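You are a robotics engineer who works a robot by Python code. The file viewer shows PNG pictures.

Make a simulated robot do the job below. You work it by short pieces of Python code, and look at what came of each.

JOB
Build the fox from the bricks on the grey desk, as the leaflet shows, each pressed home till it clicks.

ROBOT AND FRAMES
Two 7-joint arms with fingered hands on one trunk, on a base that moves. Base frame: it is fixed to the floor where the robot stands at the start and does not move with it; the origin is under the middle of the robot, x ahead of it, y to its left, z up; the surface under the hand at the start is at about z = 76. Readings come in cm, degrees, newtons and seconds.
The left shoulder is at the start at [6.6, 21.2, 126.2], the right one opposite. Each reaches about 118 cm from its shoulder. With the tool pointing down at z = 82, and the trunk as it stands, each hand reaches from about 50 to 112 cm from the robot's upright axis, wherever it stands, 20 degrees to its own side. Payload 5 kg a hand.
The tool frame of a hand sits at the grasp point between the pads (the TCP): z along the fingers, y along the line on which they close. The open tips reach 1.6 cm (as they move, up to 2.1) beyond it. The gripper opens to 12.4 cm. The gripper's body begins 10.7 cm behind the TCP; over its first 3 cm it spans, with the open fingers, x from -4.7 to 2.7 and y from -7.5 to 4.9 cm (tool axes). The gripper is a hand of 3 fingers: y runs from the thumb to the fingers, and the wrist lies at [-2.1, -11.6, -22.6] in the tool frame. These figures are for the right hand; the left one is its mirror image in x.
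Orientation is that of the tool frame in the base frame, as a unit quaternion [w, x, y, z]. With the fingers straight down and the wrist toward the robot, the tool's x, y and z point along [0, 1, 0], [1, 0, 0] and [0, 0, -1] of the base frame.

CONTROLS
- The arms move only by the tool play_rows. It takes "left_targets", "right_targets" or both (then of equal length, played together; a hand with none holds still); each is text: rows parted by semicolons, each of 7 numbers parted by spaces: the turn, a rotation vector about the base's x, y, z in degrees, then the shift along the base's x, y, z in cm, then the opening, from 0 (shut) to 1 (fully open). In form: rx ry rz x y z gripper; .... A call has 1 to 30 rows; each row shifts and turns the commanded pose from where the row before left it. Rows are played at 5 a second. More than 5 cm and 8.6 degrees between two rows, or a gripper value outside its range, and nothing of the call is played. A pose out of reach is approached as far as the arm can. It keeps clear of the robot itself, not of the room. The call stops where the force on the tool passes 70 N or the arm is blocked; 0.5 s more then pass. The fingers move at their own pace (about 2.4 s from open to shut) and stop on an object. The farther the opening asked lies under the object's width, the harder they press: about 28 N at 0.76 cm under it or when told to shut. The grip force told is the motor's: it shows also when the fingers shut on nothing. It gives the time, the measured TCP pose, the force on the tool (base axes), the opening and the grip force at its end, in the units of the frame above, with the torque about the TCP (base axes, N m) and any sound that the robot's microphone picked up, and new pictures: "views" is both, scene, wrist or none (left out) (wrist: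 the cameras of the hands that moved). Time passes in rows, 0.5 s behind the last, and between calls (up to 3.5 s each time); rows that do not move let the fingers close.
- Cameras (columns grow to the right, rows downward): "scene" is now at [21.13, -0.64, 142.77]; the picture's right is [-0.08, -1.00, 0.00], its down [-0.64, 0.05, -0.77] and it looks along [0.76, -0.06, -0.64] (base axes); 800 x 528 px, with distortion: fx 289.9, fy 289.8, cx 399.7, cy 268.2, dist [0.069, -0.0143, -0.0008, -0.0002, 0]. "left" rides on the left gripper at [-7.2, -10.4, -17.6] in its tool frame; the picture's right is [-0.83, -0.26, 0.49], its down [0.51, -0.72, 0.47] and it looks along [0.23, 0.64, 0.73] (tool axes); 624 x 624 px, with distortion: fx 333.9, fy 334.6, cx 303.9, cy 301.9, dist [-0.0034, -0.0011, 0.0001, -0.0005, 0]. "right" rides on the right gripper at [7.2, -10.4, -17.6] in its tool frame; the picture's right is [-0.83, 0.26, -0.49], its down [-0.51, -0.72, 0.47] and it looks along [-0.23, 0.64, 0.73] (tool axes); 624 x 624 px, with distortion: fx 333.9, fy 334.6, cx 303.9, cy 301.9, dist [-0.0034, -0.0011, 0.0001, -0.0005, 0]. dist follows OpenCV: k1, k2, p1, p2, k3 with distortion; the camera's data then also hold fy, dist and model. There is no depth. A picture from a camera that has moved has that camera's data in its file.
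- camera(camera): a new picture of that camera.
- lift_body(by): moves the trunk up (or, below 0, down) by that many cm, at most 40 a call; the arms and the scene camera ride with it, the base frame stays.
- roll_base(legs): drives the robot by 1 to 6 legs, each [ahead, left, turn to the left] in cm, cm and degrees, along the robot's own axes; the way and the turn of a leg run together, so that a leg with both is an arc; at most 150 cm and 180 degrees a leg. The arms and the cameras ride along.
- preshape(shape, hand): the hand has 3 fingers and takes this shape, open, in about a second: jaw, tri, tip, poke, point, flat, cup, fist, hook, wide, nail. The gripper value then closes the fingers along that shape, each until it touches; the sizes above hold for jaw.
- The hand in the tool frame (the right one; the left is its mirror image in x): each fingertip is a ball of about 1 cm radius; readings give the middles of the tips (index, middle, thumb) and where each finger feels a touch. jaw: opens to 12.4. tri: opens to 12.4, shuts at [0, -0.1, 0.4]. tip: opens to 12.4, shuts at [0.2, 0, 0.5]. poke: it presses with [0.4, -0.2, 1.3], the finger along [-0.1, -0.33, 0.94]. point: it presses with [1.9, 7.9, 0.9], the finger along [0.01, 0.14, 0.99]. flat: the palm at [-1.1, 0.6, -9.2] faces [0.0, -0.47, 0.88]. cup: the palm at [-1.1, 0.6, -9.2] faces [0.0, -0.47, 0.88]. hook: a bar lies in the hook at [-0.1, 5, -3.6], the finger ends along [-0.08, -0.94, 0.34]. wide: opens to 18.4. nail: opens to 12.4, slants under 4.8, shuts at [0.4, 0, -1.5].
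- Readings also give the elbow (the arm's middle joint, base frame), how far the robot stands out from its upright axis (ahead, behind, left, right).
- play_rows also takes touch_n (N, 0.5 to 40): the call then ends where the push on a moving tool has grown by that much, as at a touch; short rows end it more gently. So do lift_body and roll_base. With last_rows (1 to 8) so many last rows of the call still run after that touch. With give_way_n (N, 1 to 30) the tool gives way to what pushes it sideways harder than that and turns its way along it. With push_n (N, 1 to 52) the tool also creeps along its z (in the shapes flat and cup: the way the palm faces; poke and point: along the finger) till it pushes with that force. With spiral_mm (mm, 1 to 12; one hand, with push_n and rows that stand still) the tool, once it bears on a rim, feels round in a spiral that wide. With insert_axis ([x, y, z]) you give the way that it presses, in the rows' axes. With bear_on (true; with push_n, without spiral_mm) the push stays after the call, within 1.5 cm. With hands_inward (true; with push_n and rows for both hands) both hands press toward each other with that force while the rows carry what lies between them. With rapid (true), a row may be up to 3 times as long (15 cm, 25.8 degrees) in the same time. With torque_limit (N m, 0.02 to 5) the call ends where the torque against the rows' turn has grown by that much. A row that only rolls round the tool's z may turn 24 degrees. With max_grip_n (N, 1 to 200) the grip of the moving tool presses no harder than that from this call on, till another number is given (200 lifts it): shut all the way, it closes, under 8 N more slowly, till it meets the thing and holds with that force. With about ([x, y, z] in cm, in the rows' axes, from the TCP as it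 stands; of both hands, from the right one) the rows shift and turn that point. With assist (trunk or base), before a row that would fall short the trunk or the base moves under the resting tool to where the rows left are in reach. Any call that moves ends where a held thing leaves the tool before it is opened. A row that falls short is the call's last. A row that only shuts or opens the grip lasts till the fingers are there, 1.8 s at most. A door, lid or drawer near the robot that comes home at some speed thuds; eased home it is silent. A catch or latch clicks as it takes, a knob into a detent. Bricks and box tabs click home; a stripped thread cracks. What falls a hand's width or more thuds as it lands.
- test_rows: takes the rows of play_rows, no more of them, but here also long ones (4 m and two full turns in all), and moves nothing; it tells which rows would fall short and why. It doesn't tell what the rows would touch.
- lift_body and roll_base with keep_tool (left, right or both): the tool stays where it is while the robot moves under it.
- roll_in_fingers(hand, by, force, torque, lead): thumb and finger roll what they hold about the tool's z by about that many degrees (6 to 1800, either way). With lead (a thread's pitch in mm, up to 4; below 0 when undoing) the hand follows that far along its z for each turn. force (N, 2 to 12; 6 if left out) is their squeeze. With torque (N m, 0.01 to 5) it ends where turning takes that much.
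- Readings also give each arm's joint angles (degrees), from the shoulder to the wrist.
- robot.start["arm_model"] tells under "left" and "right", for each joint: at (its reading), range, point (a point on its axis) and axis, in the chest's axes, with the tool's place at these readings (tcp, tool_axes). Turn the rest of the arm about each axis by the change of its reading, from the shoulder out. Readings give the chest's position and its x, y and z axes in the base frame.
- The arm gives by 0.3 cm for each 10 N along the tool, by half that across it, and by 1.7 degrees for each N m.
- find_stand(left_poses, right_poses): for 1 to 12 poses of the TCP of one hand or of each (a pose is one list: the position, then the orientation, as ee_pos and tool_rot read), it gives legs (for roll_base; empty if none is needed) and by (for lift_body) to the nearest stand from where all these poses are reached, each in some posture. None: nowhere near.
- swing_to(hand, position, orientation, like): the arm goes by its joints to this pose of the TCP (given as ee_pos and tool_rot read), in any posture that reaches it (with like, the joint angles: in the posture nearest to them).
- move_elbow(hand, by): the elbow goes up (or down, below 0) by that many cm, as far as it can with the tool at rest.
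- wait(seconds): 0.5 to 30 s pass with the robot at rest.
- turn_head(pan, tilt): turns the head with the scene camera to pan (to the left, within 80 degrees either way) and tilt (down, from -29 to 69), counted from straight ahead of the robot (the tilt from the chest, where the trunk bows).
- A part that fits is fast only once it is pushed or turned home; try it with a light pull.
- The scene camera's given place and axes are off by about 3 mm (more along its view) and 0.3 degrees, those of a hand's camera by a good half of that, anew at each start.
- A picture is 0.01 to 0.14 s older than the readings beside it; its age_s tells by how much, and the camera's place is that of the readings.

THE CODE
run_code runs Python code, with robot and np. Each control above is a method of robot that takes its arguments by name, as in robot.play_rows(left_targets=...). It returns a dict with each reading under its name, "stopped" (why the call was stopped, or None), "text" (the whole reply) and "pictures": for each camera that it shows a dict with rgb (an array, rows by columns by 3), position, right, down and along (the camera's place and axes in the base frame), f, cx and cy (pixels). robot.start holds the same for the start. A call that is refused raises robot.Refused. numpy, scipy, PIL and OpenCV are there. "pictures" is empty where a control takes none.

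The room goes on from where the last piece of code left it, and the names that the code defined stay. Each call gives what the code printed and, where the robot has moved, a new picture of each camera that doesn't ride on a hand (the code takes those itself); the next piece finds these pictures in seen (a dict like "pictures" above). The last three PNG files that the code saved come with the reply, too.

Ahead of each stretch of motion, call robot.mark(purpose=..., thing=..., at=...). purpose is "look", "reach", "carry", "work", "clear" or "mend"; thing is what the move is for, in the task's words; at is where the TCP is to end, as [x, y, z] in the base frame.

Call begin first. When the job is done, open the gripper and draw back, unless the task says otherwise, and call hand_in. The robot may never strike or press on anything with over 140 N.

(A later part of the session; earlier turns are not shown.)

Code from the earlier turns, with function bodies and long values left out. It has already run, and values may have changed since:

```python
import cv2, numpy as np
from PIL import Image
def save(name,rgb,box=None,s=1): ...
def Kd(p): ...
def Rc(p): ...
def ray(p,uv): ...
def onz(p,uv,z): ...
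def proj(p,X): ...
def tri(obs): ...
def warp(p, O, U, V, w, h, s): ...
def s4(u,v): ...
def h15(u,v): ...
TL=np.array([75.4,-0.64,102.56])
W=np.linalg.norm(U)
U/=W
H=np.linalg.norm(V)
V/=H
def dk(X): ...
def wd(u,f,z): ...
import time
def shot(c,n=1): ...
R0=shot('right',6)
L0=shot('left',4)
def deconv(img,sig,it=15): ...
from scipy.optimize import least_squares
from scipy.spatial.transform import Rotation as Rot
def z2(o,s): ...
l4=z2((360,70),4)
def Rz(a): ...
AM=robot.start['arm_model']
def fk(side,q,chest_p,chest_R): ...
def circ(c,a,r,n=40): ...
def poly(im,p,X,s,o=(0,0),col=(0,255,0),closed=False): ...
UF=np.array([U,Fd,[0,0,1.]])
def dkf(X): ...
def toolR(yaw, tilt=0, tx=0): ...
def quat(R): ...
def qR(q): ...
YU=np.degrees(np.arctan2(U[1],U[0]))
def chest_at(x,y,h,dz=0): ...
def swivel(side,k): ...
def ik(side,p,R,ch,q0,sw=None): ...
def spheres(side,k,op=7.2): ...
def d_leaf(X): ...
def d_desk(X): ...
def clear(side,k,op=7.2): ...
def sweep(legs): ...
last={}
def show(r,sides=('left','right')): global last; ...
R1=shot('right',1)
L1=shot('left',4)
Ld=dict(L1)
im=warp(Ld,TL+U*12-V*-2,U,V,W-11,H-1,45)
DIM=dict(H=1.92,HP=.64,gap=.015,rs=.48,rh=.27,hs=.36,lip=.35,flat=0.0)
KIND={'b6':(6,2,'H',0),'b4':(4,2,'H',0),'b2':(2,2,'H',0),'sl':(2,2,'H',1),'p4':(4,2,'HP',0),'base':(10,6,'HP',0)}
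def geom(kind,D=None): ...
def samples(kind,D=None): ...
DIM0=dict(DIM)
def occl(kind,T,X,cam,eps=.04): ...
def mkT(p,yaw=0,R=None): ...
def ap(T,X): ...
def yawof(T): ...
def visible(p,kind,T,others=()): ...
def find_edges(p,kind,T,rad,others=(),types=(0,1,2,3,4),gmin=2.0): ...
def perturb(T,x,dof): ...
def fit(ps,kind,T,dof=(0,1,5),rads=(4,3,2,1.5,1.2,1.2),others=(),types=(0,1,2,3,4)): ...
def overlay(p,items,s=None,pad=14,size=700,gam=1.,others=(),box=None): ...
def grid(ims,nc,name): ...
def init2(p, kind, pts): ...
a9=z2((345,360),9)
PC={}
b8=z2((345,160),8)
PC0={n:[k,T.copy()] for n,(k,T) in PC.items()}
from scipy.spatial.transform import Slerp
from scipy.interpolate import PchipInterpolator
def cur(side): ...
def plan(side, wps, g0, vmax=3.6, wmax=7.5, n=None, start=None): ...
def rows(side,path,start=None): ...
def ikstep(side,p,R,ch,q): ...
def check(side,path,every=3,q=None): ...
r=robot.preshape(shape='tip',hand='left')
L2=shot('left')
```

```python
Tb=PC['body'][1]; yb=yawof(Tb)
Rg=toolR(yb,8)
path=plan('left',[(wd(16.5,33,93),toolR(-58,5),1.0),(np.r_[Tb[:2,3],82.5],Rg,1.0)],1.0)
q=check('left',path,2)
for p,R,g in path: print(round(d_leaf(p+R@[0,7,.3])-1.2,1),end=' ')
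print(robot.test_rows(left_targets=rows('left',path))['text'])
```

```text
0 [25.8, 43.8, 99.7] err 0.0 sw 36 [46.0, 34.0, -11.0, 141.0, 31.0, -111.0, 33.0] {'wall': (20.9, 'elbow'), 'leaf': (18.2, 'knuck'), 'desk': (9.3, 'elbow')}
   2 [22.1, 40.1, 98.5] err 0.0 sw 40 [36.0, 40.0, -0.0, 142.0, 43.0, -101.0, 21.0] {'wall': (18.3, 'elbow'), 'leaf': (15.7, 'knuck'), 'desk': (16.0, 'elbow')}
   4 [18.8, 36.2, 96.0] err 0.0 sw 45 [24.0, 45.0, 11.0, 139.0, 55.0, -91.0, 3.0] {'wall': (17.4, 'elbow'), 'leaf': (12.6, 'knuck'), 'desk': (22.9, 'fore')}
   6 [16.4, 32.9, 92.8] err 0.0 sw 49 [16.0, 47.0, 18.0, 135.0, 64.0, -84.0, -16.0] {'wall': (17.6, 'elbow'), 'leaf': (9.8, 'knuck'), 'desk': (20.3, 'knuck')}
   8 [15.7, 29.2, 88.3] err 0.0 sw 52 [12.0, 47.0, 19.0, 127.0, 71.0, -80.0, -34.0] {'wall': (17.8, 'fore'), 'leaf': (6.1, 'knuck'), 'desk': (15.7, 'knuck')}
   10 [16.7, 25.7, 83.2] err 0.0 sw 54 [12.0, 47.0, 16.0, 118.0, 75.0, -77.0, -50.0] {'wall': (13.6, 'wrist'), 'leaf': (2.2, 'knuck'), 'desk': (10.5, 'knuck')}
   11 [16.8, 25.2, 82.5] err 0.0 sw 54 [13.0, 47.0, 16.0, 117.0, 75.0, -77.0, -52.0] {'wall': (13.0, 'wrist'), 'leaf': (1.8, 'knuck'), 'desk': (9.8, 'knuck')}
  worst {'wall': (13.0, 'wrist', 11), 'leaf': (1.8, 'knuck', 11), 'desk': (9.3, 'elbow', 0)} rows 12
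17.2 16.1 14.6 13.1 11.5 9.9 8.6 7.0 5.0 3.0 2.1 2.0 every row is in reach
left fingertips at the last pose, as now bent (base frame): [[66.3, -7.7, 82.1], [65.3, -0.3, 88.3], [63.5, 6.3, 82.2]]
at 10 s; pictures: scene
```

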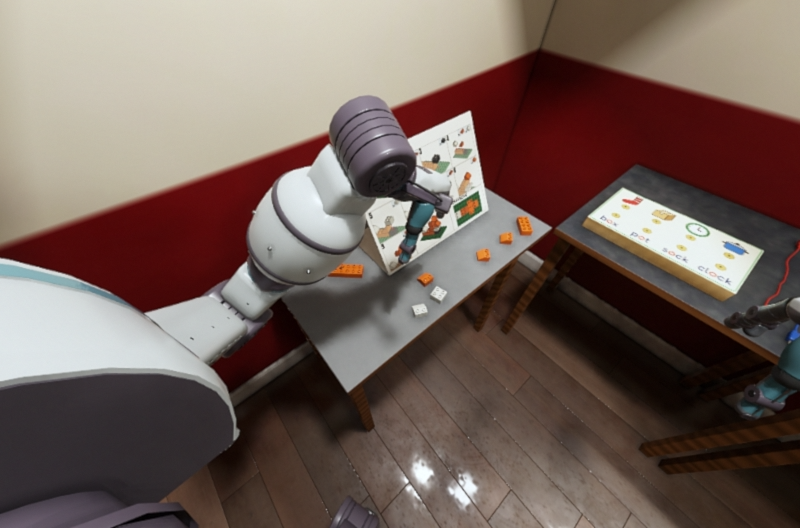

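```python
LOG=[]
def snap(side,n=3,tag=''):
    p=shot(side,n); p['tcp'],p['Rt']=cur(side); p['side']=side; p['tips']=np.array(last[side+'_fingertips']); p['tag']=tag; LOG.append(p); return p
def go(side,path,**kw):
    r=robot.play_rows(**{side+'_targets':rows(side,path)},**kw); show(r,[side]); 
    print('   aim err',(cur(side)[0]-path[-1][0]).round(2),np.degrees(Rot.from_matrix(cur(side)[1]@path[-1][1].T).as_rotvec()).round(2)); return r
print('stand corner',dk(onz(L2,[h15(315,697)],76.2)))
r=go('left',path)
L3=snap('left',3,'hover body'); save('l.png',L3['rgb'],None,2)
```

```text
stand corner [[25.5 14.9 76.2]]
t 15.1 stopped: None | base [1.76, -25.09, -17.5] chest [6.37, -26.66, 127.17]
left pos [64.78, -0.64, 82.41] dk [16.7, 25.2, 82.4] yaw -78.38 z [0.14, 0.026, -0.99] F [0.1, 0.5, -0.7] T [-0.03, 0.0, 0.01] w 11.6 g 0.0
   q [10.0, 53.4, 13.4, 116.8, 78.6, -70.4, -50.9] sw 62 {'wall': (13.0, 'wrist'), 'leaf': (2.0, 'knuck'), 'desk': (9.8, 'knuck')} tips [[-0.14, 7.1, 0.29], [1.37, -0.42, -5.66], [0.03, -7.2, 0.08]]
  >> left joints allow a turn about the tool's z of: [160.0, -220.0]
   aim err [-0.11  0.07 -0.09] [-0.1  -0.2   0.07]
at 18 s; pictures: scene, l.png
```

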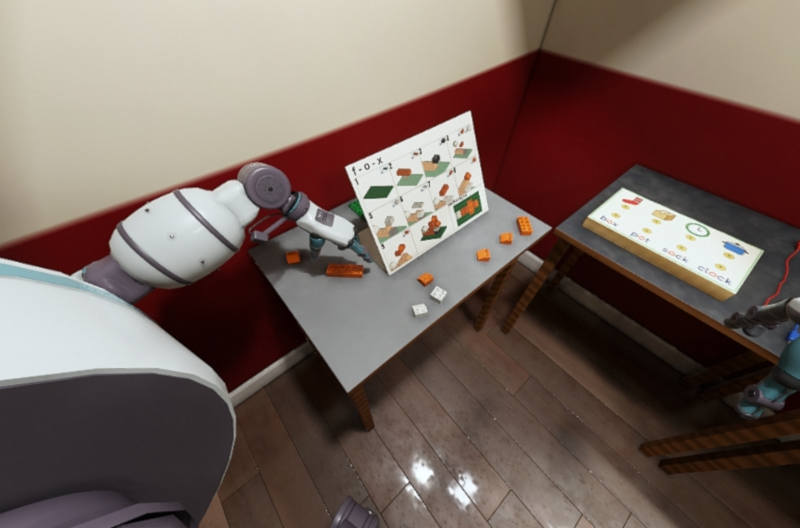

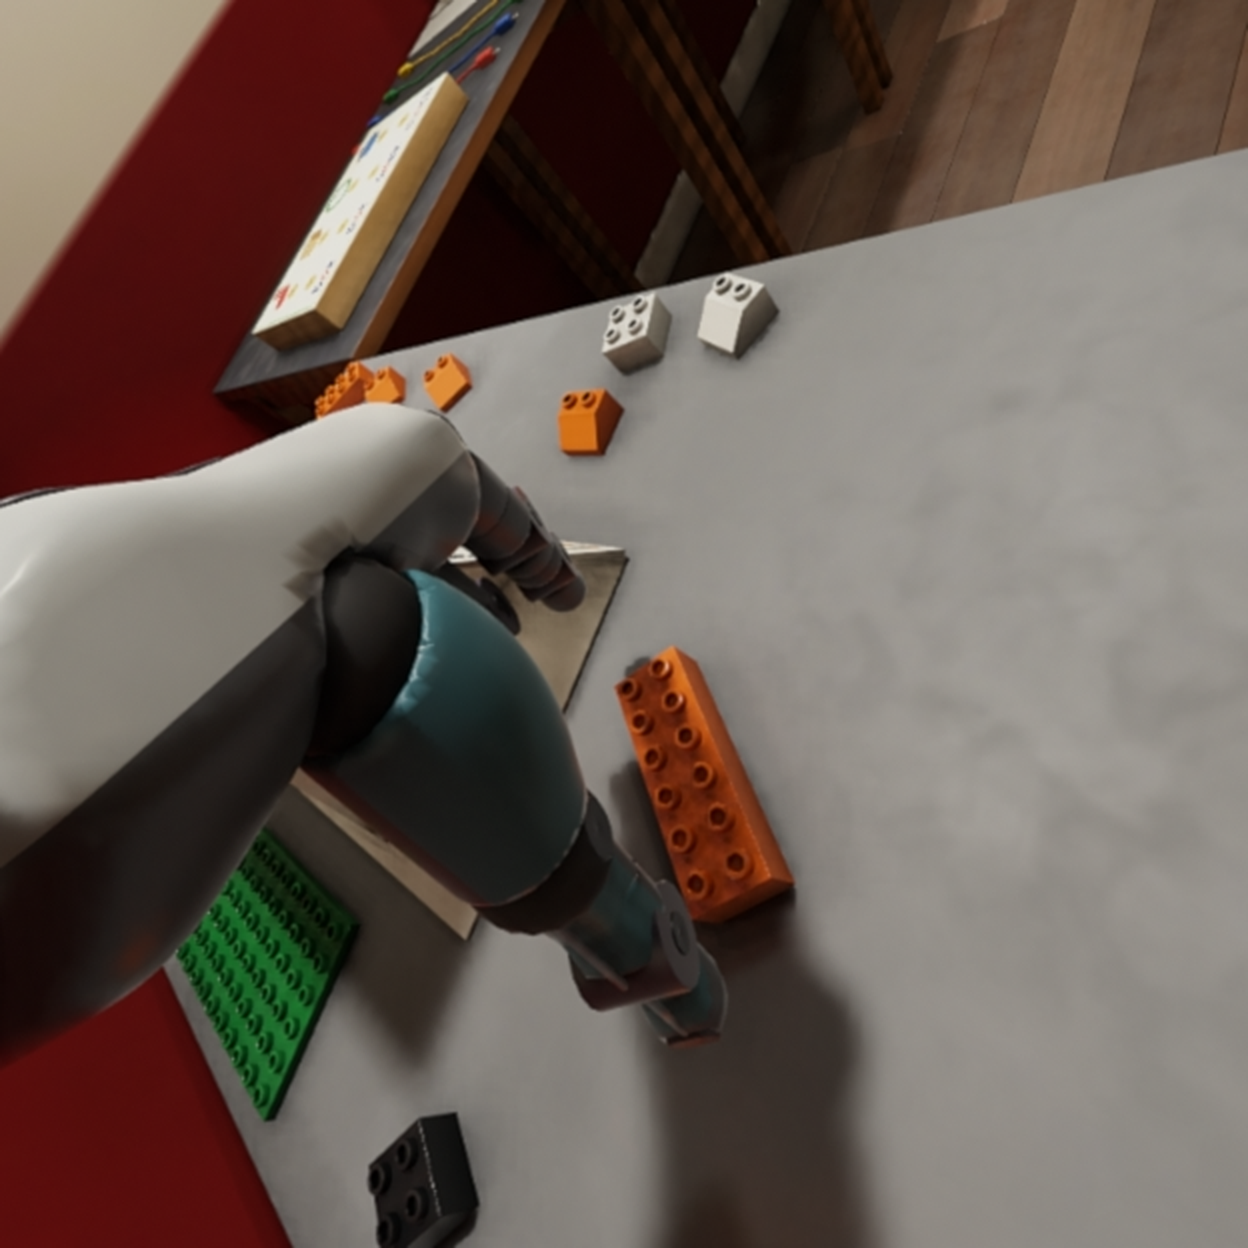

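```python
CAL={'left':np.zeros(6),'right':np.zeros(6)}
def setcal(p,c=None,extra=None):
    if 'pos0' not in p: p['pos0']=np.array(p['position'],float); u_,_,vt=np.linalg.svd(Rc(p)); p['R0']=u_@vt
    c=CAL[p['side']] if c is None else c
    R=Rot.from_rotvec(np.radians(c[3:])).as_matrix()@p['R0']; pos=p['pos0']+c[:3]@p['R0']
    if extra is not None:
        Rr=Rot.from_rotvec(np.radians(extra[3:])).as_matrix(); R=R@Rr.T; pos=pos+extra[:3]
    p['position']=pos; p['right'],p['down'],p['along']=R; return p
def polymask(pts,s=1,shape=(624,624)):
    m=np.zeros(shape,np.uint8)
    for q in pts: cv2.fillPoly(m,[np.round(np.array(q)/s).astype(np.int32)],1)
    return cv2.dilate(m,np.ones((7,7),np.uint8))>0
PALM=[(0,490),(200,465),(380,400),(440,408),(480,460),(480,570),(560,680),(590,790),(560,930),(490,925),(300,775),(180,950),(0,1065)]
L3['mask']=polymask([PALM,[(590,790),(690,890),(730,990),(715,1050),(660,1050),(580,1000),(555,930)],[(470,450),(530,490),(590,590),(560,615),(470,560)]],2)
for p in(L0,L1): p['side']='left'
R0['side']='right'; R1['side']='right'
for p in(L0,L1,L3,R0,R1): setcal(p)
ZD=76.0
def bundle(views,free_dims=(),sides=('left',),iters=3,rads=(2,1.5,1.2),jit=(.03,.03),verbose=True):
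    # views: list of (pic,[names],odo?) ; pieces lie on the desk at ZD
    global ZD
    names=sorted({n for v in views for n in v[1]})
    ex=[v[0].get('extra',np.zeros(6)) for v in views]
    for rad in rads:
        ob=[]
        for vi,(p,ns,odo) in enumerate(views):
            for n in ns:
                k,T=PC[n]; T1,_=fit(p,k,T,rads=(4,3,2,1.5)) if rad==rads[0] else (T,0)
                ob.append((vi,n)+find_edges(p,k,T1,rad))
        x0=np.r_[np.concatenate([CAL[s] for s in sides]),ZD,[DIM[d] for d in free_dims],np.concatenate([[*PC[n][1][:2,3],yawof(PC[n][1])] for n in names]),np.concatenate(ex)]
        def unpack(x):
            i=0; c={s:x[6*j:6*j+6] for j,s in enumerate(sides)}; i=6*len(sides); zd=x[i]; i+=1
            D=dict(DIM); D.update(zip(free_dims,x[i:i+len(free_dims)])); i+=len(free_dims)
            Ts={n:mkT([x[i+3*j],x[i+3*j+1],zd],x[i+3*j+2]) for j,n in enumerate(names)}; i+=3*len(names)
            return c,zd,D,Ts,x[i:].reshape(-1,6)
        cache={}
        def f(x):
            c,zd,D,Ts,e=unpack(x); key=tuple(D.values())
            if key not in cache: cache[key]={k:samples(k,D)[0] for k in {PC[n][0] for n in names}}
            for vi,v in enumerate(views): setcal(v[0],c[v[0]['side']],e[vi])
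            res=[]
            for vi,n,i,uv,nn,w in ob:
                r=((proj(views[vi][0],ap(Ts[n],cache[key][PC[n][0]][i]))-uv)*nn).sum(1)*w
                r=np.sign(r)*np.sqrt(.25*np.log1p((r/.5)**2)); res.append(r*np.sqrt(8/max(len(i),1))/.35)
            for s in sides: res.append(c[s]/[.17,.17,.25,.17,.17,.17])
            for vi,v in enumerate(views): res.append(e[vi]/([.3,.3,jit[0],jit[1],jit[1],.3] if v[2] else [jit[0]]*3+[jit[1]]*3))
            res.append([(zd-76)/.4]); return np.concatenate(res)
        r=least_squares(f,x0,max_nfev=15); f(r.x); c,ZD,D,Ts,ex=unpack(r.x); CAL.update(c); DIM.update(D)
        for n in names: PC[n][1]=Ts[n]
        for vi,v in enumerate(views): v[0]['extra']=ex[vi]
    sd=np.sqrt(np.diag(np.linalg.inv(r.jac.T@r.jac)))
    if verbose:
        print('cal',{s:CAL[s].round(3).tolist() for s in sides},'ZD',round(ZD,3),'sd',sd[:6*len(sides)+1].round(2)); print({k:round(v,3) for k,v in DIM.items()}); print(np.round(ex,2))
        for n in names: print(n,PC[n][1][:3,3].round(2),dk(PC[n][1][:3,3])[0],round(yawof(PC[n][1]),2))
t0=time.time()
views=[(L0,['body','black','sB','base','wp'],True),(L1,['body','black','sB','sA','w2','tail','sC','sD','b4'],False),(L3,['body','black','sA','w2','tail','sC','base'],False)]
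bundle(views,free_dims=('H','HP','gap','rs','rh','hs','lip','flat')); print(time.time()-t0)
grid([overlay(L3,[PC[n]],size=500,pad=6,gam=.7) for n in('body','black','sA','w2','tail','base')],3,'a.png')
```

```text
cal {'left': [0.012, 0.073, -0.077, 0.056, -0.124, 0.134]} ZD 76.013 sd [0.12 0.11 0.17 0.08 0.08 0.1  0.19]
{'H': np.float64(1.831), 'HP': np.float64(0.604), 'gap': np.float64(0.016), 'rs': np.float64(0.448), 'rh': np.float64(0.262), 'hs': np.float64(0.427), 'lip': np.float64(0.622), 'flat': np.float64(-0.015)}
[[ 0.16 -0.02  0.   -0.    0.    0.05]
 [-0.   -0.   -0.01 -0.01  0.    0.  ]
 [ 0.    0.    0.01  0.   -0.01  0.  ]]
b4 [ 95.23 -48.65  76.01] [69.3 46.9 76. ] -167.76
base [9.504e+01 1.000e-02 7.601e+01] [41.   7.2 76. ] -35.13
black [79.11 10.92 76.01] [21.7  7.5 76. ] -64.41
body [64.65 -0.78 76.01] [16.7 25.4 76. ] -78.3
sA [ 67.55 -22.75  76.01] [31.7 41.7 76. ] 54.05
sB [65.43 15.26 76.01] [ 8.1 11.9 76. ] -150.67
sC [ 79.98 -37.37  76.01] [50.3 46.5 76. ] 102.25
sD [ 88.47 -43.43  76.01] [60.7 46.5 76. ] 94.65
tail [ 57.72 -23.27  76.01] [24.  47.8 76. ] 28.15
w2 [ 63.17 -27.16  76.01] [30.7 47.8 76. ] -111.17
wp [106.75 -10.2   76.01] [56.5  8.8 76. ] -75.74
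44.797215700149536
at 18 s; pictures: a.png
```

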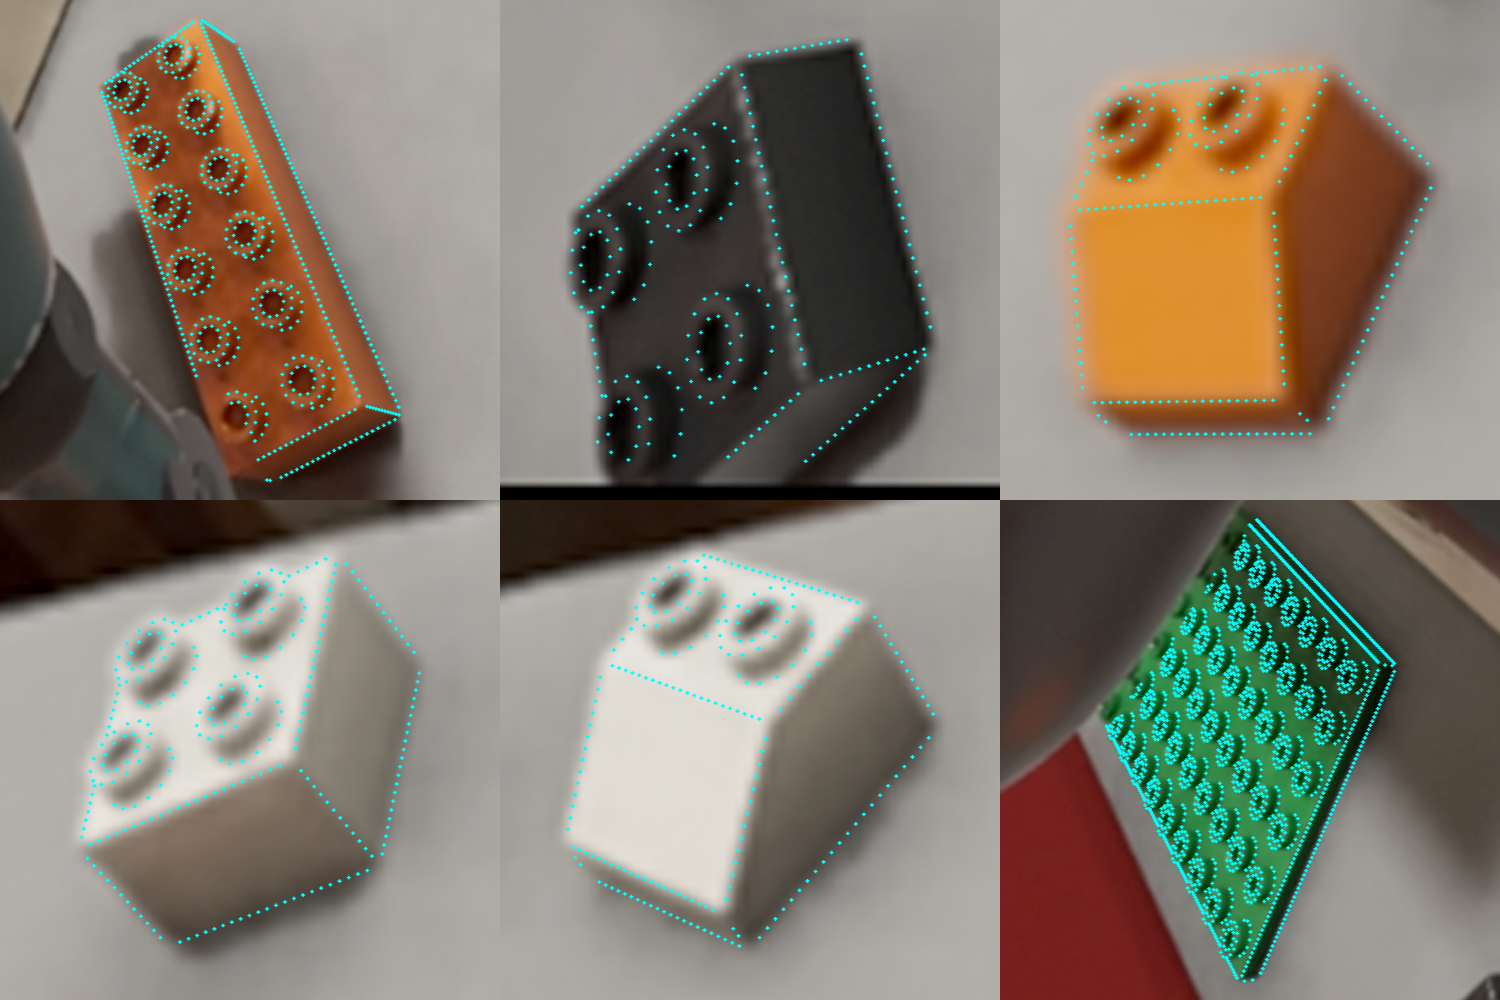

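```python
DIM.update(H=1.87,HP=.62,hs=.40,rs=.455,rh=.26,lip=.62,flat=0.,gap=.015)
Tb,_=fit(L3,'b6',PC['body'][1],rads=(2,1.5,1.2)); PC['body'][1]=Tb; print(Tb[:3,3],yawof(Tb))
Rg=toolR(yawof(Tb),8,-1.5)
pg=np.r_[Tb[:2,3],76+1.6]-Rg@[-.05,-.05,.2]
path=plan('left',[(pg,Rg,1.0)],1.0,n=4)
robot.mark(purpose='reach',thing='orange 2x6 brick',at=pg.round(1).tolist())
r=go('left',path+[(pg,Rg,1.0),(pg,Rg,0.0),(pg,Rg,0.0)])
L4=snap('left',3,'grip body'); save('l.png',L4['rgb'],(200,230,460,530),4)
```

```text
[64.64040404 -0.77762262 76.01289334] -78.29115436079071
t 22.4 stopped: None | base [1.76, -25.09, -17.5] chest [6.4, -26.66, 127.17]
left pos [64.8, -0.95, 77.82] dk [16.9, 25.5, 77.8] yaw -78.35 z [0.142, 0.007, -0.99] F [-0.7, -0.3, 0.2] T [-0.01, 0.0, -0.01] w 8.93 g 27.8
   q [9.4, 50.8, 10.9, 113.8, 77.3, -67.1, -54.8] sw 62 {'wall': (12.9, 'wrist'), 'leaf': (2.1, 'knuck'), 'desk': (5.4, 'knuck')} tips [[0.02, 5.03, 0.5], [1.33, -0.27, -7.15], [0.01, -5.97, 0.38]]
  >> left_mean force: [-0.06, 0.09, -0.15]
  >> left_touch: [[0.07, 4.46, 0.5], -, [0.0, -5.26, 0.21]]
  >> right_mean force: [-0.05, 0.03, 0.09]
  >> left joints allow a turn about the tool's z of: [160.0, -220.0]
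   aim err [ 0.13 -0.13  0.01] [ 0.21 -0.01  0.15]
at 22 s; pictures: scene, l.png
```

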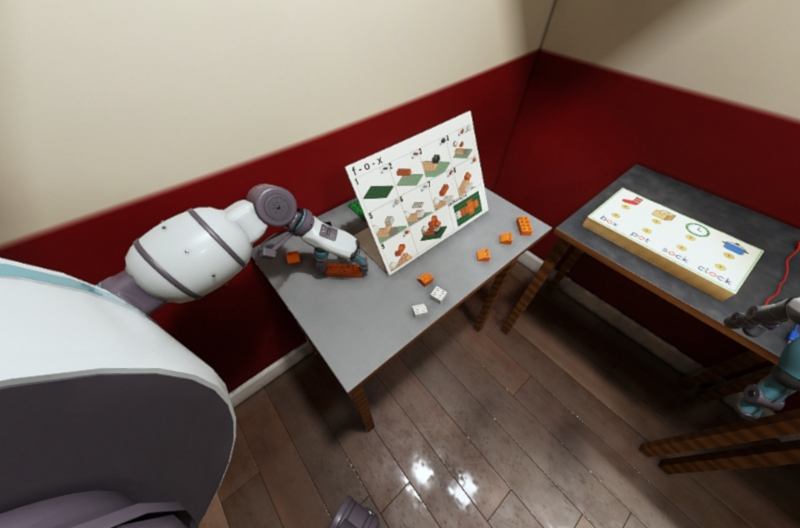

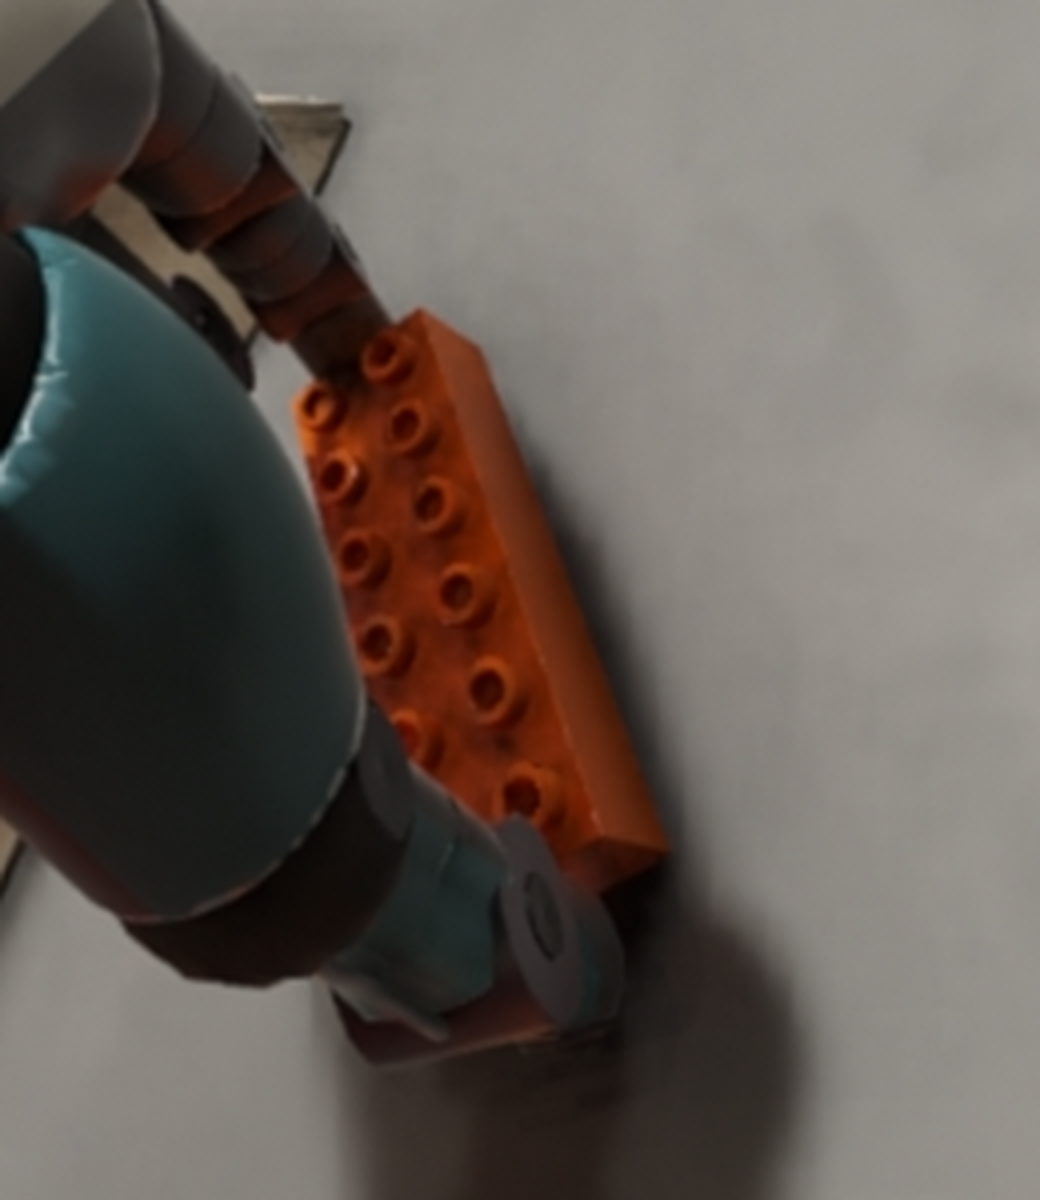

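```python
def toolT(p): return mkT(p['tcp'],R=p['Rt'])
def crop2(pts,o,s): return [(o[0]+x/s,o[1]+y/s) for x,y in pts]
setcal(L4)
L4['mask']=polymask([np.array(PALM)/2,crop2([(0,230),(150,300),(290,450),(365,690),(420,770),(490,830),(520,815),(620,950),(620,1030),(370,1070),(0,800)],(200,230),4),crop2([(100,100),(230,70),(390,310),(360,370),(320,380),(190,240)],(200,230),4)])
MASK6=L4['mask']
T1,q=fit(L4,'b6',Tb,rads=(5,4,3,2,1.5,1.2)); print(T1[:3,3]-Tb[:3,3],yawof(T1)-yawof(Tb),q)
T2,q=fit(L4,'b6',T1,dof=range(6),rads=(2,1.5,1.2,1.2)); print(T2[:3,3]-Tb[:3,3],yawof(T2)-yawof(Tb),T2[:3,2],q)
INH=np.linalg.inv(toolT(L4))@T1; print(INH.round(3))
grid([overlay(L4,[('b6',T1)],gam=.7),overlay(L4,[('b6',T2)],gam=.7)],2,'a.png')
Tbase=PC['base'][1]
def slot(Tbase,x,y,z,yaw=0): return Tbase@mkT([(x-5)*1.6,(y-3)*1.6,z],yaw)
Tt=slot(Tbase,3,3,.64)@np.linalg.inv(INH); print(dk(Tt[:3,3]))
pt,Rt=Tt[:3,3],Tt[:3,:3]
path=plan('left',[(wd(16.3,23,81.5),toolR(-72,8,-1.5),0),(wd(18.5,12.5,83),toolR(-46,8,-1.5),0),(wd(27,7.6,82.6),Rt,0),(pt+[0,0,1.8],Rt,0)],0,vmax=2.8,wmax=6)
def clear(side,k,op=7.2,_c=None):
    res={}
    for n,c,r in spheres(side,k,op):
        for o,d in(('wall',dkf(c)[1]+.5),('leaf',d_leaf(c)),('desk',d_desk(c))):
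            if o not in res or d-r<res[o][0]: res[o]=(round(float(d-r),1),n)
    return res
q=check('left',[(a,b,.8) for a,b,c in path],2)
```

```text
[-0.13103926  0.26196645  0.        ] 0.24062798799204188 (340, 0.37)
[-0.12001559  0.25900096 -0.03358109] 0.26401602912655164 [ 0.0076925  -0.00444948  0.99996051] (343, 0.36)
[[ 0.002  0.99   0.14  -0.447]
 [ 1.    -0.005  0.022 -0.525]
 [ 0.023  0.14  -0.99   1.75 ]
 [ 0.     0.     0.     1.   ]]
[[38.3  7.1 78.5]]
   0 [16.7, 25.1, 78.7] err 0.0 sw 62 [9.0, 51.0, 12.0, 114.0, 77.0, -67.0, -54.0] {'wall': (12.8, 'wrist'), 'leaf': (2.0, 'knuck'), 'desk': (6.1, 'knuck')}
   2 [16.2, 22.1, 81.8] err 0.0 sw 62 [7.0, 52.0, 17.0, 115.0, 76.0, -67.0, -47.0] {'wall': (11.1, 'wrist'), 'leaf': (2.6, 'knuck'), 'desk': (9.3, 'knuck')}
   4 [16.4, 16.9, 82.7] err 0.0 sw 60 [7.0, 51.0, 21.0, 113.0, 72.0, -66.0, -39.0] {'wall': (8.2, 'wrist'), 'leaf': (5.1, 'knuck'), 'desk': (10.2, 'knuck')}
   6 [18.4, 12.6, 83.0] err 0.0 sw 58 [12.0, 51.0, 19.0, 109.0, 65.0, -65.0, -28.0] {'wall': (6.2, 'wrist'), 'leaf': (7.3, 'hand'), 'desk': (10.5, 'knuck')}
   8 [22.9, 9.8, 82.9] err 0.0 sw 56 [21.0, 52.0, 12.0, 104.0, 59.0, -65.0, -22.0] {'wall': (4.7, 'wrist'), 'leaf': (7.6, 'knuck'), 'desk': (10.3, 'knuck')}
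   10 [27.8, 7.3, 82.5] err 0.0 sw 53 [30.0, 50.0, 5.0, 97.0, 54.0, -65.0, -18.0] {'wall': (3.3, 'wrist'), 'leaf': (7.0, 'cam'), 'desk': (10.0, 'knuck')}
   12 [32.9, 6.5, 81.6] err 0.0 sw 50 [39.0, 48.0, -1.0, 90.0, 52.0, -65.0, -20.0] {'wall': (2.5, 'wrist'), 'leaf': (3.5, 'cam'), 'desk': (9.1, 'knuck')}
   14 [37.7, 6.9, 80.4] err 0.0 sw 46 [46.0, 44.0, -6.0, 84.0, 49.0, -64.0, -20.0] {'wall': (2.9, 'wrist'), 'leaf': (2.7, 'cam'), 'desk': (7.9, 'knuck')}
   15 [38.3, 7.1, 80.3] err 0.0 sw 46 [47.0, 44.0, -6.0, 84.0, 49.0, -64.0, -21.0] {'wall': (3.1, 'wrist'), 'leaf': (2.6, 'cam'), 'desk': (7.7, 'knuck')}
  worst {'wall': (2.5, 'wrist', 12), 'leaf': (2.0, 'knuck', 0), 'desk': (6.1, 'knuck', 0)} rows 16
at 22 s; pictures: a.png
```

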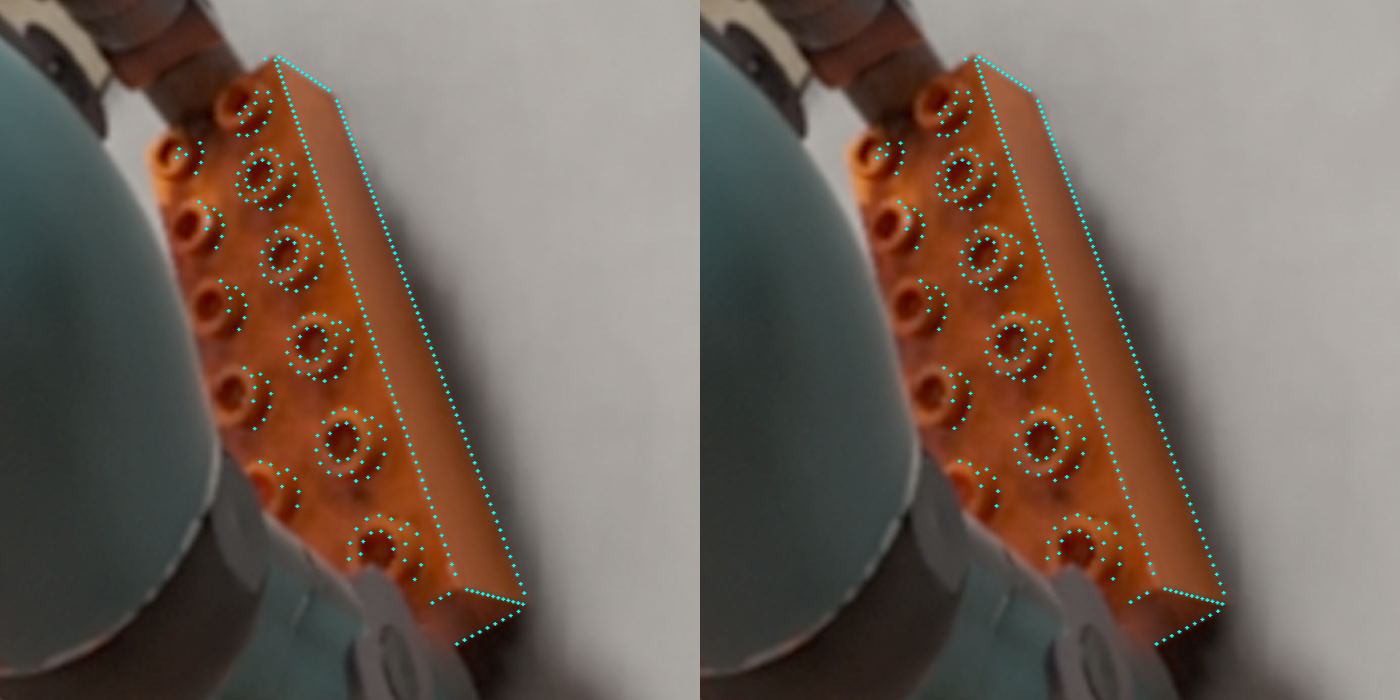

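```python
def plan(side,wps,g0,vmax=3.6,wmax=7.5,n=None,start=None):
    p0,R0_=start or cur(side); Ps=np.array([p0]+[w[0] for w in wps],float); Rs=Rot.from_matrix([R0_]+[w[1] for w in wps]); G=[g0]+[w[2] for w in wps]
    seg=[max(np.linalg.norm(Ps[i+1]-Ps[i])/vmax,np.degrees((Rs[i+1]*Rs[i].inv()).magnitude())/wmax,.3) for i in range(len(wps))]
    s=np.r_[0,np.cumsum(seg)]; ip=PchipInterpolator(s,Ps@UF.T); sl=Slerp(s,Rs)
    N=n or int(np.ceil(s[-1]+2))
    while True:
        v=np.minimum(1,np.minimum(np.arange(N)+.6,np.arange(N)[::-1]+.45)/2.0); t=np.clip(np.cumsum(v)/v.sum()*s[-1],0,s[-1])
        out=[(ip(a)@UF,sl(a).as_matrix(),float(np.interp(a,s,G))) for a in t]
        pp=[(p0,R0_)]+[o[:2] for o in out]
        if all(np.linalg.norm(pp[i+1][0]-pp[i][0])<4.9 and np.degrees(Rot.from_matrix(pp[i+1][1]@pp[i][1].T).magnitude())<8.5 for i in range(N)): return out
        N+=1
path=plan('left',[(wd(16.3,23,81.5),toolR(-72,8,-1.5),0),(wd(18.5,12.5,83),toolR(-46,8,-1.5),0),(wd(27,7.8,82.6),Rt,0),(pt+[0,0,1.8],Rt,0)],0,vmax=2.8,wmax=6)
robot.mark(purpose='carry',thing='orange 2x6 brick onto the base plate (step 2)',at=pt.round(1).tolist())
r=go('left',path)
L5=setcal(snap('left',4,'hover plate')); L5['mask']=MASK6
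save('l.png',(255*(L5['rgb']/255.)**.7).astype(np.uint8),None,2)
```

```text
t 25.9 stopped: None | base [1.76, -25.09, -17.5] chest [6.43, -26.67, 127.12]
left pos [93.12, 1.74, 80.2] dk [38.5, 6.9, 80.2] yaw -35.83 z [0.098, 0.097, -0.99] F [0.4, -0.1, 0.4] T [0.0, -0.01, 0.04] w 8.93 g 27.9
   q [47.6, 43.0, -5.7, 82.9, 49.2, -64.8, -21.9] sw 45 {'wall': (2.7, 'wrist'), 'leaf': (2.9, 'cam'), 'desk': (7.8, 'knuck')} tips [[0.02, 5.03, 0.5], [1.33, -0.27, -7.15], [0.01, -5.97, 0.38]]
  >> left_touch: [[0.04, 4.41, 0.52], -, [-0.03, -5.19, 0.2]]
  >> left joints allow a turn about the tool's z of: [150.0, -220.0]
   aim err [ 0.19  0.01 -0.06] [-0.19  0.11 -0.41]
at 26 s; pictures: scene, l.png
```

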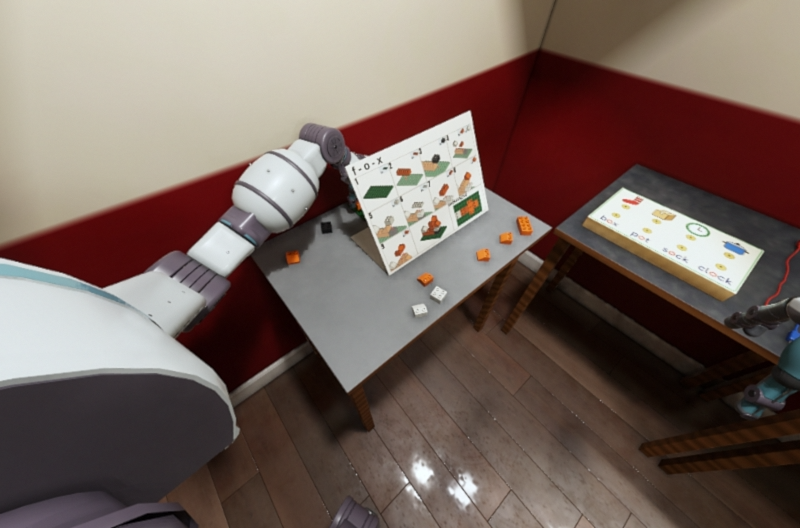

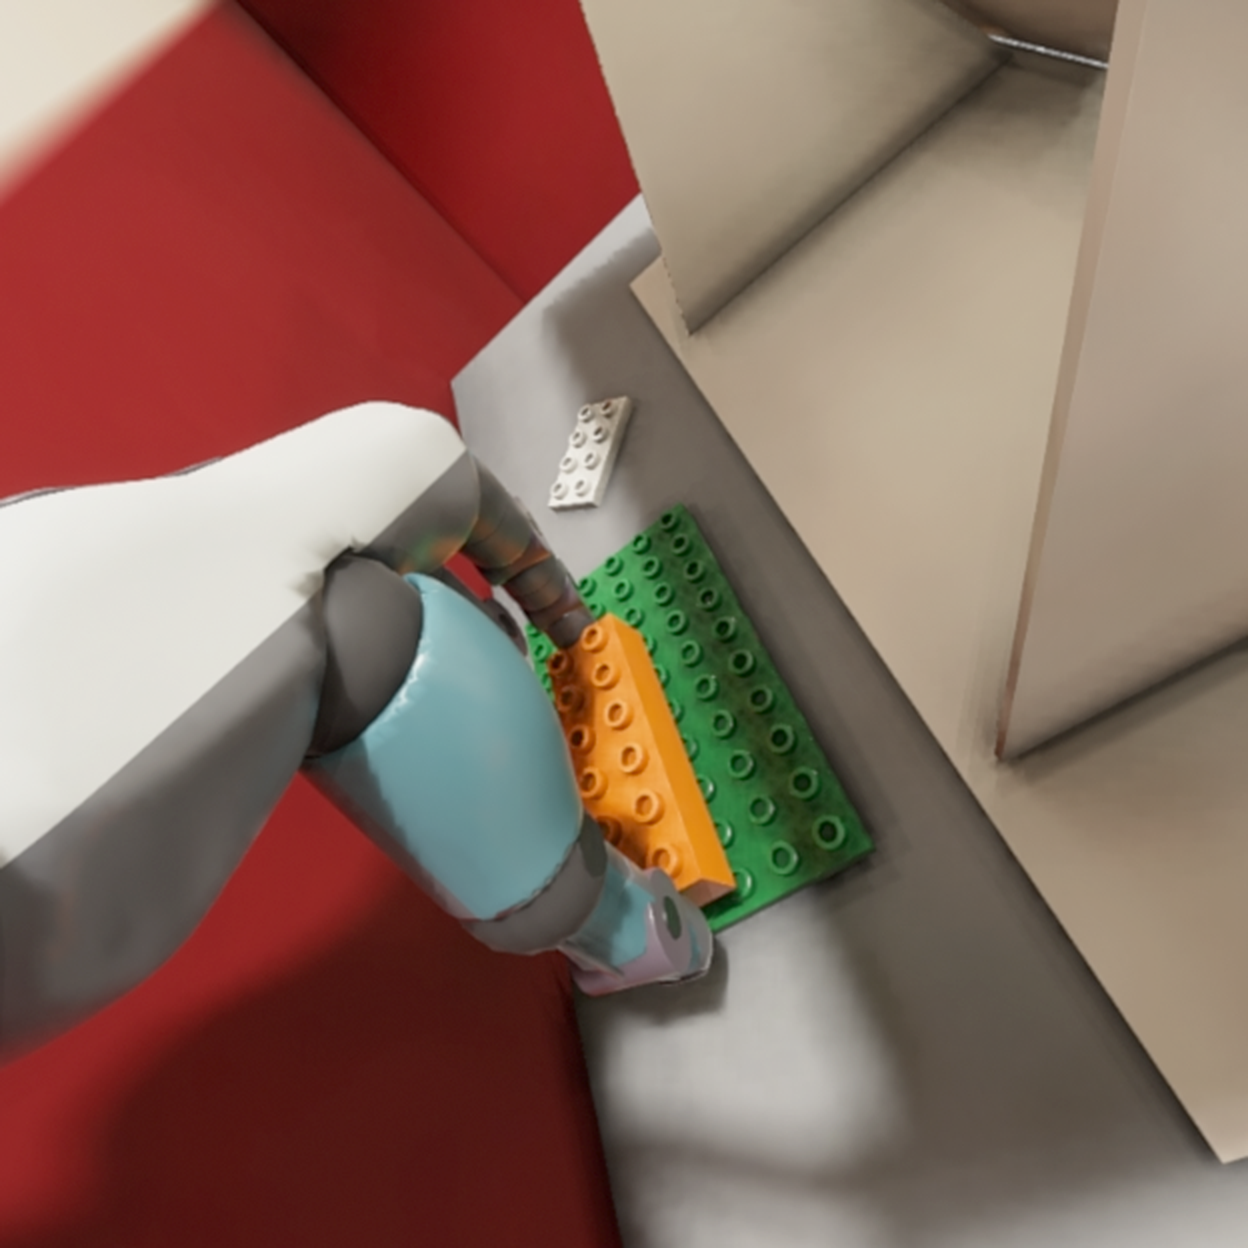

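```python
def rel(Ta,Tb):
    D=np.linalg.inv(Ta)@Tb; return D[:3,3].round(3),np.degrees(Rot.from_matrix(D[:3,:3]).as_rotvec()).round(2)
Th=toolT(L5)@INH
Th3,q=fit(L5,'b6',Th,rads=(3,2,1.5,1.2)); print('held 3dof',rel(Th,Th3),q)
Th6,q=fit(L5,'b6',Th,dof=range(6),rads=(2,1.5,1.2,1.2)); print('held 6dof',rel(Th,Th6),q)
Tb3,q=fit(L5,'base',Tbase,others=[('b6',Th6)],rads=(4,3,2,1.5,1.2,1.2)); print('base',rel(Tbase,Tb3),q)
Tb6,q=fit(L5,'base',Tb3,dof=range(6),others=[('b6',Th6)],rads=(2,1.5,1.2,1.2)); print('base6',rel(Tbase,Tb6),q)
print('held vs slot',rel(slot(Tb3,3,3,.64),Th3),rel(slot(Tb6,3,3,.64),Th6))
Tw,q=fit(L5,'p4',PC['wp'][1]); print('wp',rel(PC['wp'][1],Tw),q)
grid([overlay(L5,[('b6',Th6),('base',Tb3)],gam=.6,size=1100)],1,'a.png')
grid([overlay(L5,[('p4',Tw)],gam=.8,size=600)],1,'b.png')
print('wall/desk edge',dk(onz(L5,[(226,191),(288,500),(310,615)],76)))
```

```text
held 3dof (array([-0.095,  0.096,  0.   ]), array([-0.  ,  0.  , -0.25])) (358, 0.31)
held 6dof (array([-0.077,  0.129, -0.065]), array([ 0.06,  0.39, -0.13])) (364, 0.27)
base (array([-0.186,  0.04 ,  0.   ]), array([0.  , 0.  , 0.27])) (1047, 0.47)
base6 (array([-0.133,  0.081, -0.097]), array([0.31, 0.11, 0.32])) (1062, 0.42)
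held vs slot (array([0.245, 0.182, 1.741]), array([-0.22, -0.02, -0.93])) (array([0.205, 0.189, 1.766]), array([-0.48,  0.26, -0.85]))
wp (array([-0.216, -0.218,  0.   ]), array([0.  , 0.  , 0.78])) (389, 0.46)
wall/desk edge [[75.4  0.9 76. ]
 [33.1  0.5 76. ]
 [27.2  0.4 76. ]]
at 26 s; pictures: a.png, b.png
```

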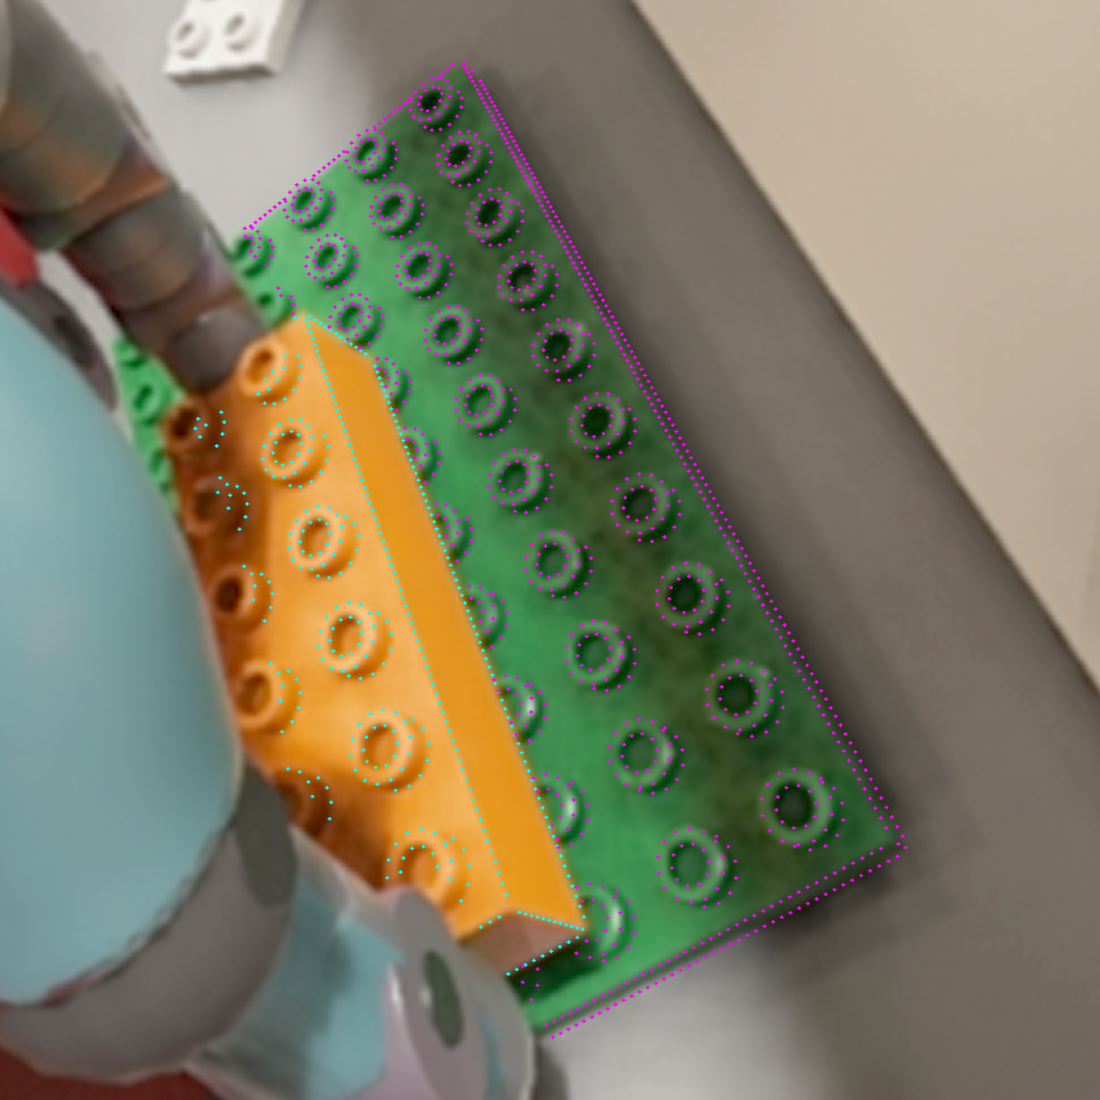

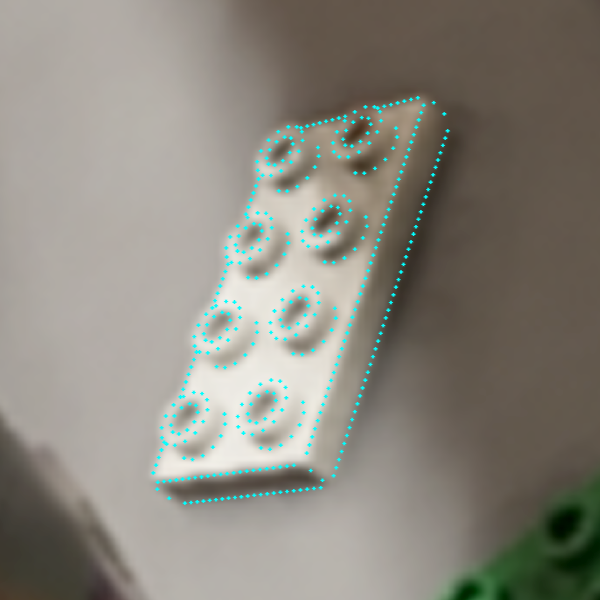

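```python
def avgT(A,B,w=.5):
    T=np.eye(4); T[:3,3]=(1-w)*A[:3,3]+w*B[:3,3]; T[:3,:3]=Slerp([0,1],Rot.from_matrix([A[:3,:3],B[:3,:3]]))(w).as_matrix(); return T
def corr_pose(side,Theld,Tgoal):
    p,R=cur(side); Tn=Tgoal@np.linalg.inv(Theld)@mkT(p,R=R); return Tn[:3,3],Tn[:3,:3]
Hd=avgT(Th3,Th6); Bs=avgT(Tb3,Tb6)
p,R=corr_pose('left',Hd,slot(Bs,3,3,.64+.7))
r=go('left',plan('left',[(p,R,0)],0,n=3))
L6=setcal(snap('left',4,'over studs')); L6['mask']=MASK6
def measure(pic,hk,Th,bk,Tb,rads=(3,2,1.5,1.2,1.2),oth=()):
    h3,q1=fit(pic,hk,Th,rads=rads); h6,q2=fit(pic,hk,h3,dof=range(6),rads=(1.5,1.2,1.2))
    b3,q3=fit(pic,bk,Tb,others=[(hk,h6)]+list(oth),rads=rads); b6,q4=fit(pic,bk,b3,dof=range(6),others=[(hk,h6)]+list(oth),rads=(1.5,1.2,1.2))
    print('held',rel(Th,h3),rel(Th,h6),q1,q2); print('base',rel(Tb,b3),rel(Tb,b6),q3,q4); return h3,h6,b3,b6
INH=np.linalg.inv(toolT(L5))@Hd
h3,h6,b3,b6=measure(L6,'b6',toolT(L6)@INH,'base',Tb3)
print('held vs slot',rel(slot(b3,3,3,.64),h3),rel(slot(b6,3,3,.64),h6))
for p_ in(L3,L4,L5,L6): print(((p_['pos0']-p_['tcp'])@p_['Rt']).round(3),(p_['R0']@p_['Rt']).round(4)[2])
grid([overlay(L6,[('b6',h6),('base',b3)],gam=.6,size=900)],1,'a.png')
```

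```text
t 26.8 stopped: None | base [1.76, -25.09, -17.5] chest [6.41, -26.66, 127.13]
left pos [92.76, 1.57, 79.35] dk [38.3, 7.3, 79.4] yaw -34.78 z [0.105, 0.1, -0.989] F [0.0, -0.1, -0.3] T [0.0, 0.03, -0.02] w 8.93 g 28.4
   q [46.3, 42.7, -5.5, 83.7, 47.8, -63.6, -20.6] sw 45 {'wall': (3.3, 'wrist'), 'leaf': (2.9, 'cam'), 'desk': (6.9, 'knuck')} tips [[0.02, 5.03, 0.5], [1.33, -0.27, -7.15], [0.06, -5.96, 0.32]]
  >> left_touch: [[-0.04, 4.41, 0.5], -, [0.11, -5.21, 0.21]]
  >> left joints allow a turn about the tool's z of: [150.0, -220.0]
   aim err [-0.06 -0.15  0.2 ] [-0.16 -0.22  0.17]
held (array([-0.046,  0.09 , -0.   ]), array([-0. , -0. , -0.5])) (array([-0.014,  0.132, -0.063]), array([ 0.34,  0.14, -0.48])) (355, 0.31) (354, 0.26)
base (array([0.067, 0.002, 0.   ]), array([ 0.  ,  0.  , -0.04])) (array([ 0.076,  0.016, -0.016]), array([0.28, 0.21, 0.01])) (935, 0.42) (934, 0.41)
held vs slot (array([-0.044, -0.062,  0.854]), array([ 0.15, -0.21, -0.27])) (array([-0.025, -0.023,  0.795]), array([ 0.21, -0.28, -0.3 ]))
[ -7.212 -10.427 -17.66 ] [0.2298 0.64   0.7332]
[ -7.348 -10.476 -17.663] [0.2327 0.6401 0.7322]
[ -7.143 -10.491 -17.561] [0.2302 0.6393 0.7337]
[ -7.104 -10.566 -17.488] [0.2308 0.6412 0.7319]
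at 27 s; pictures: scene, a.png
```

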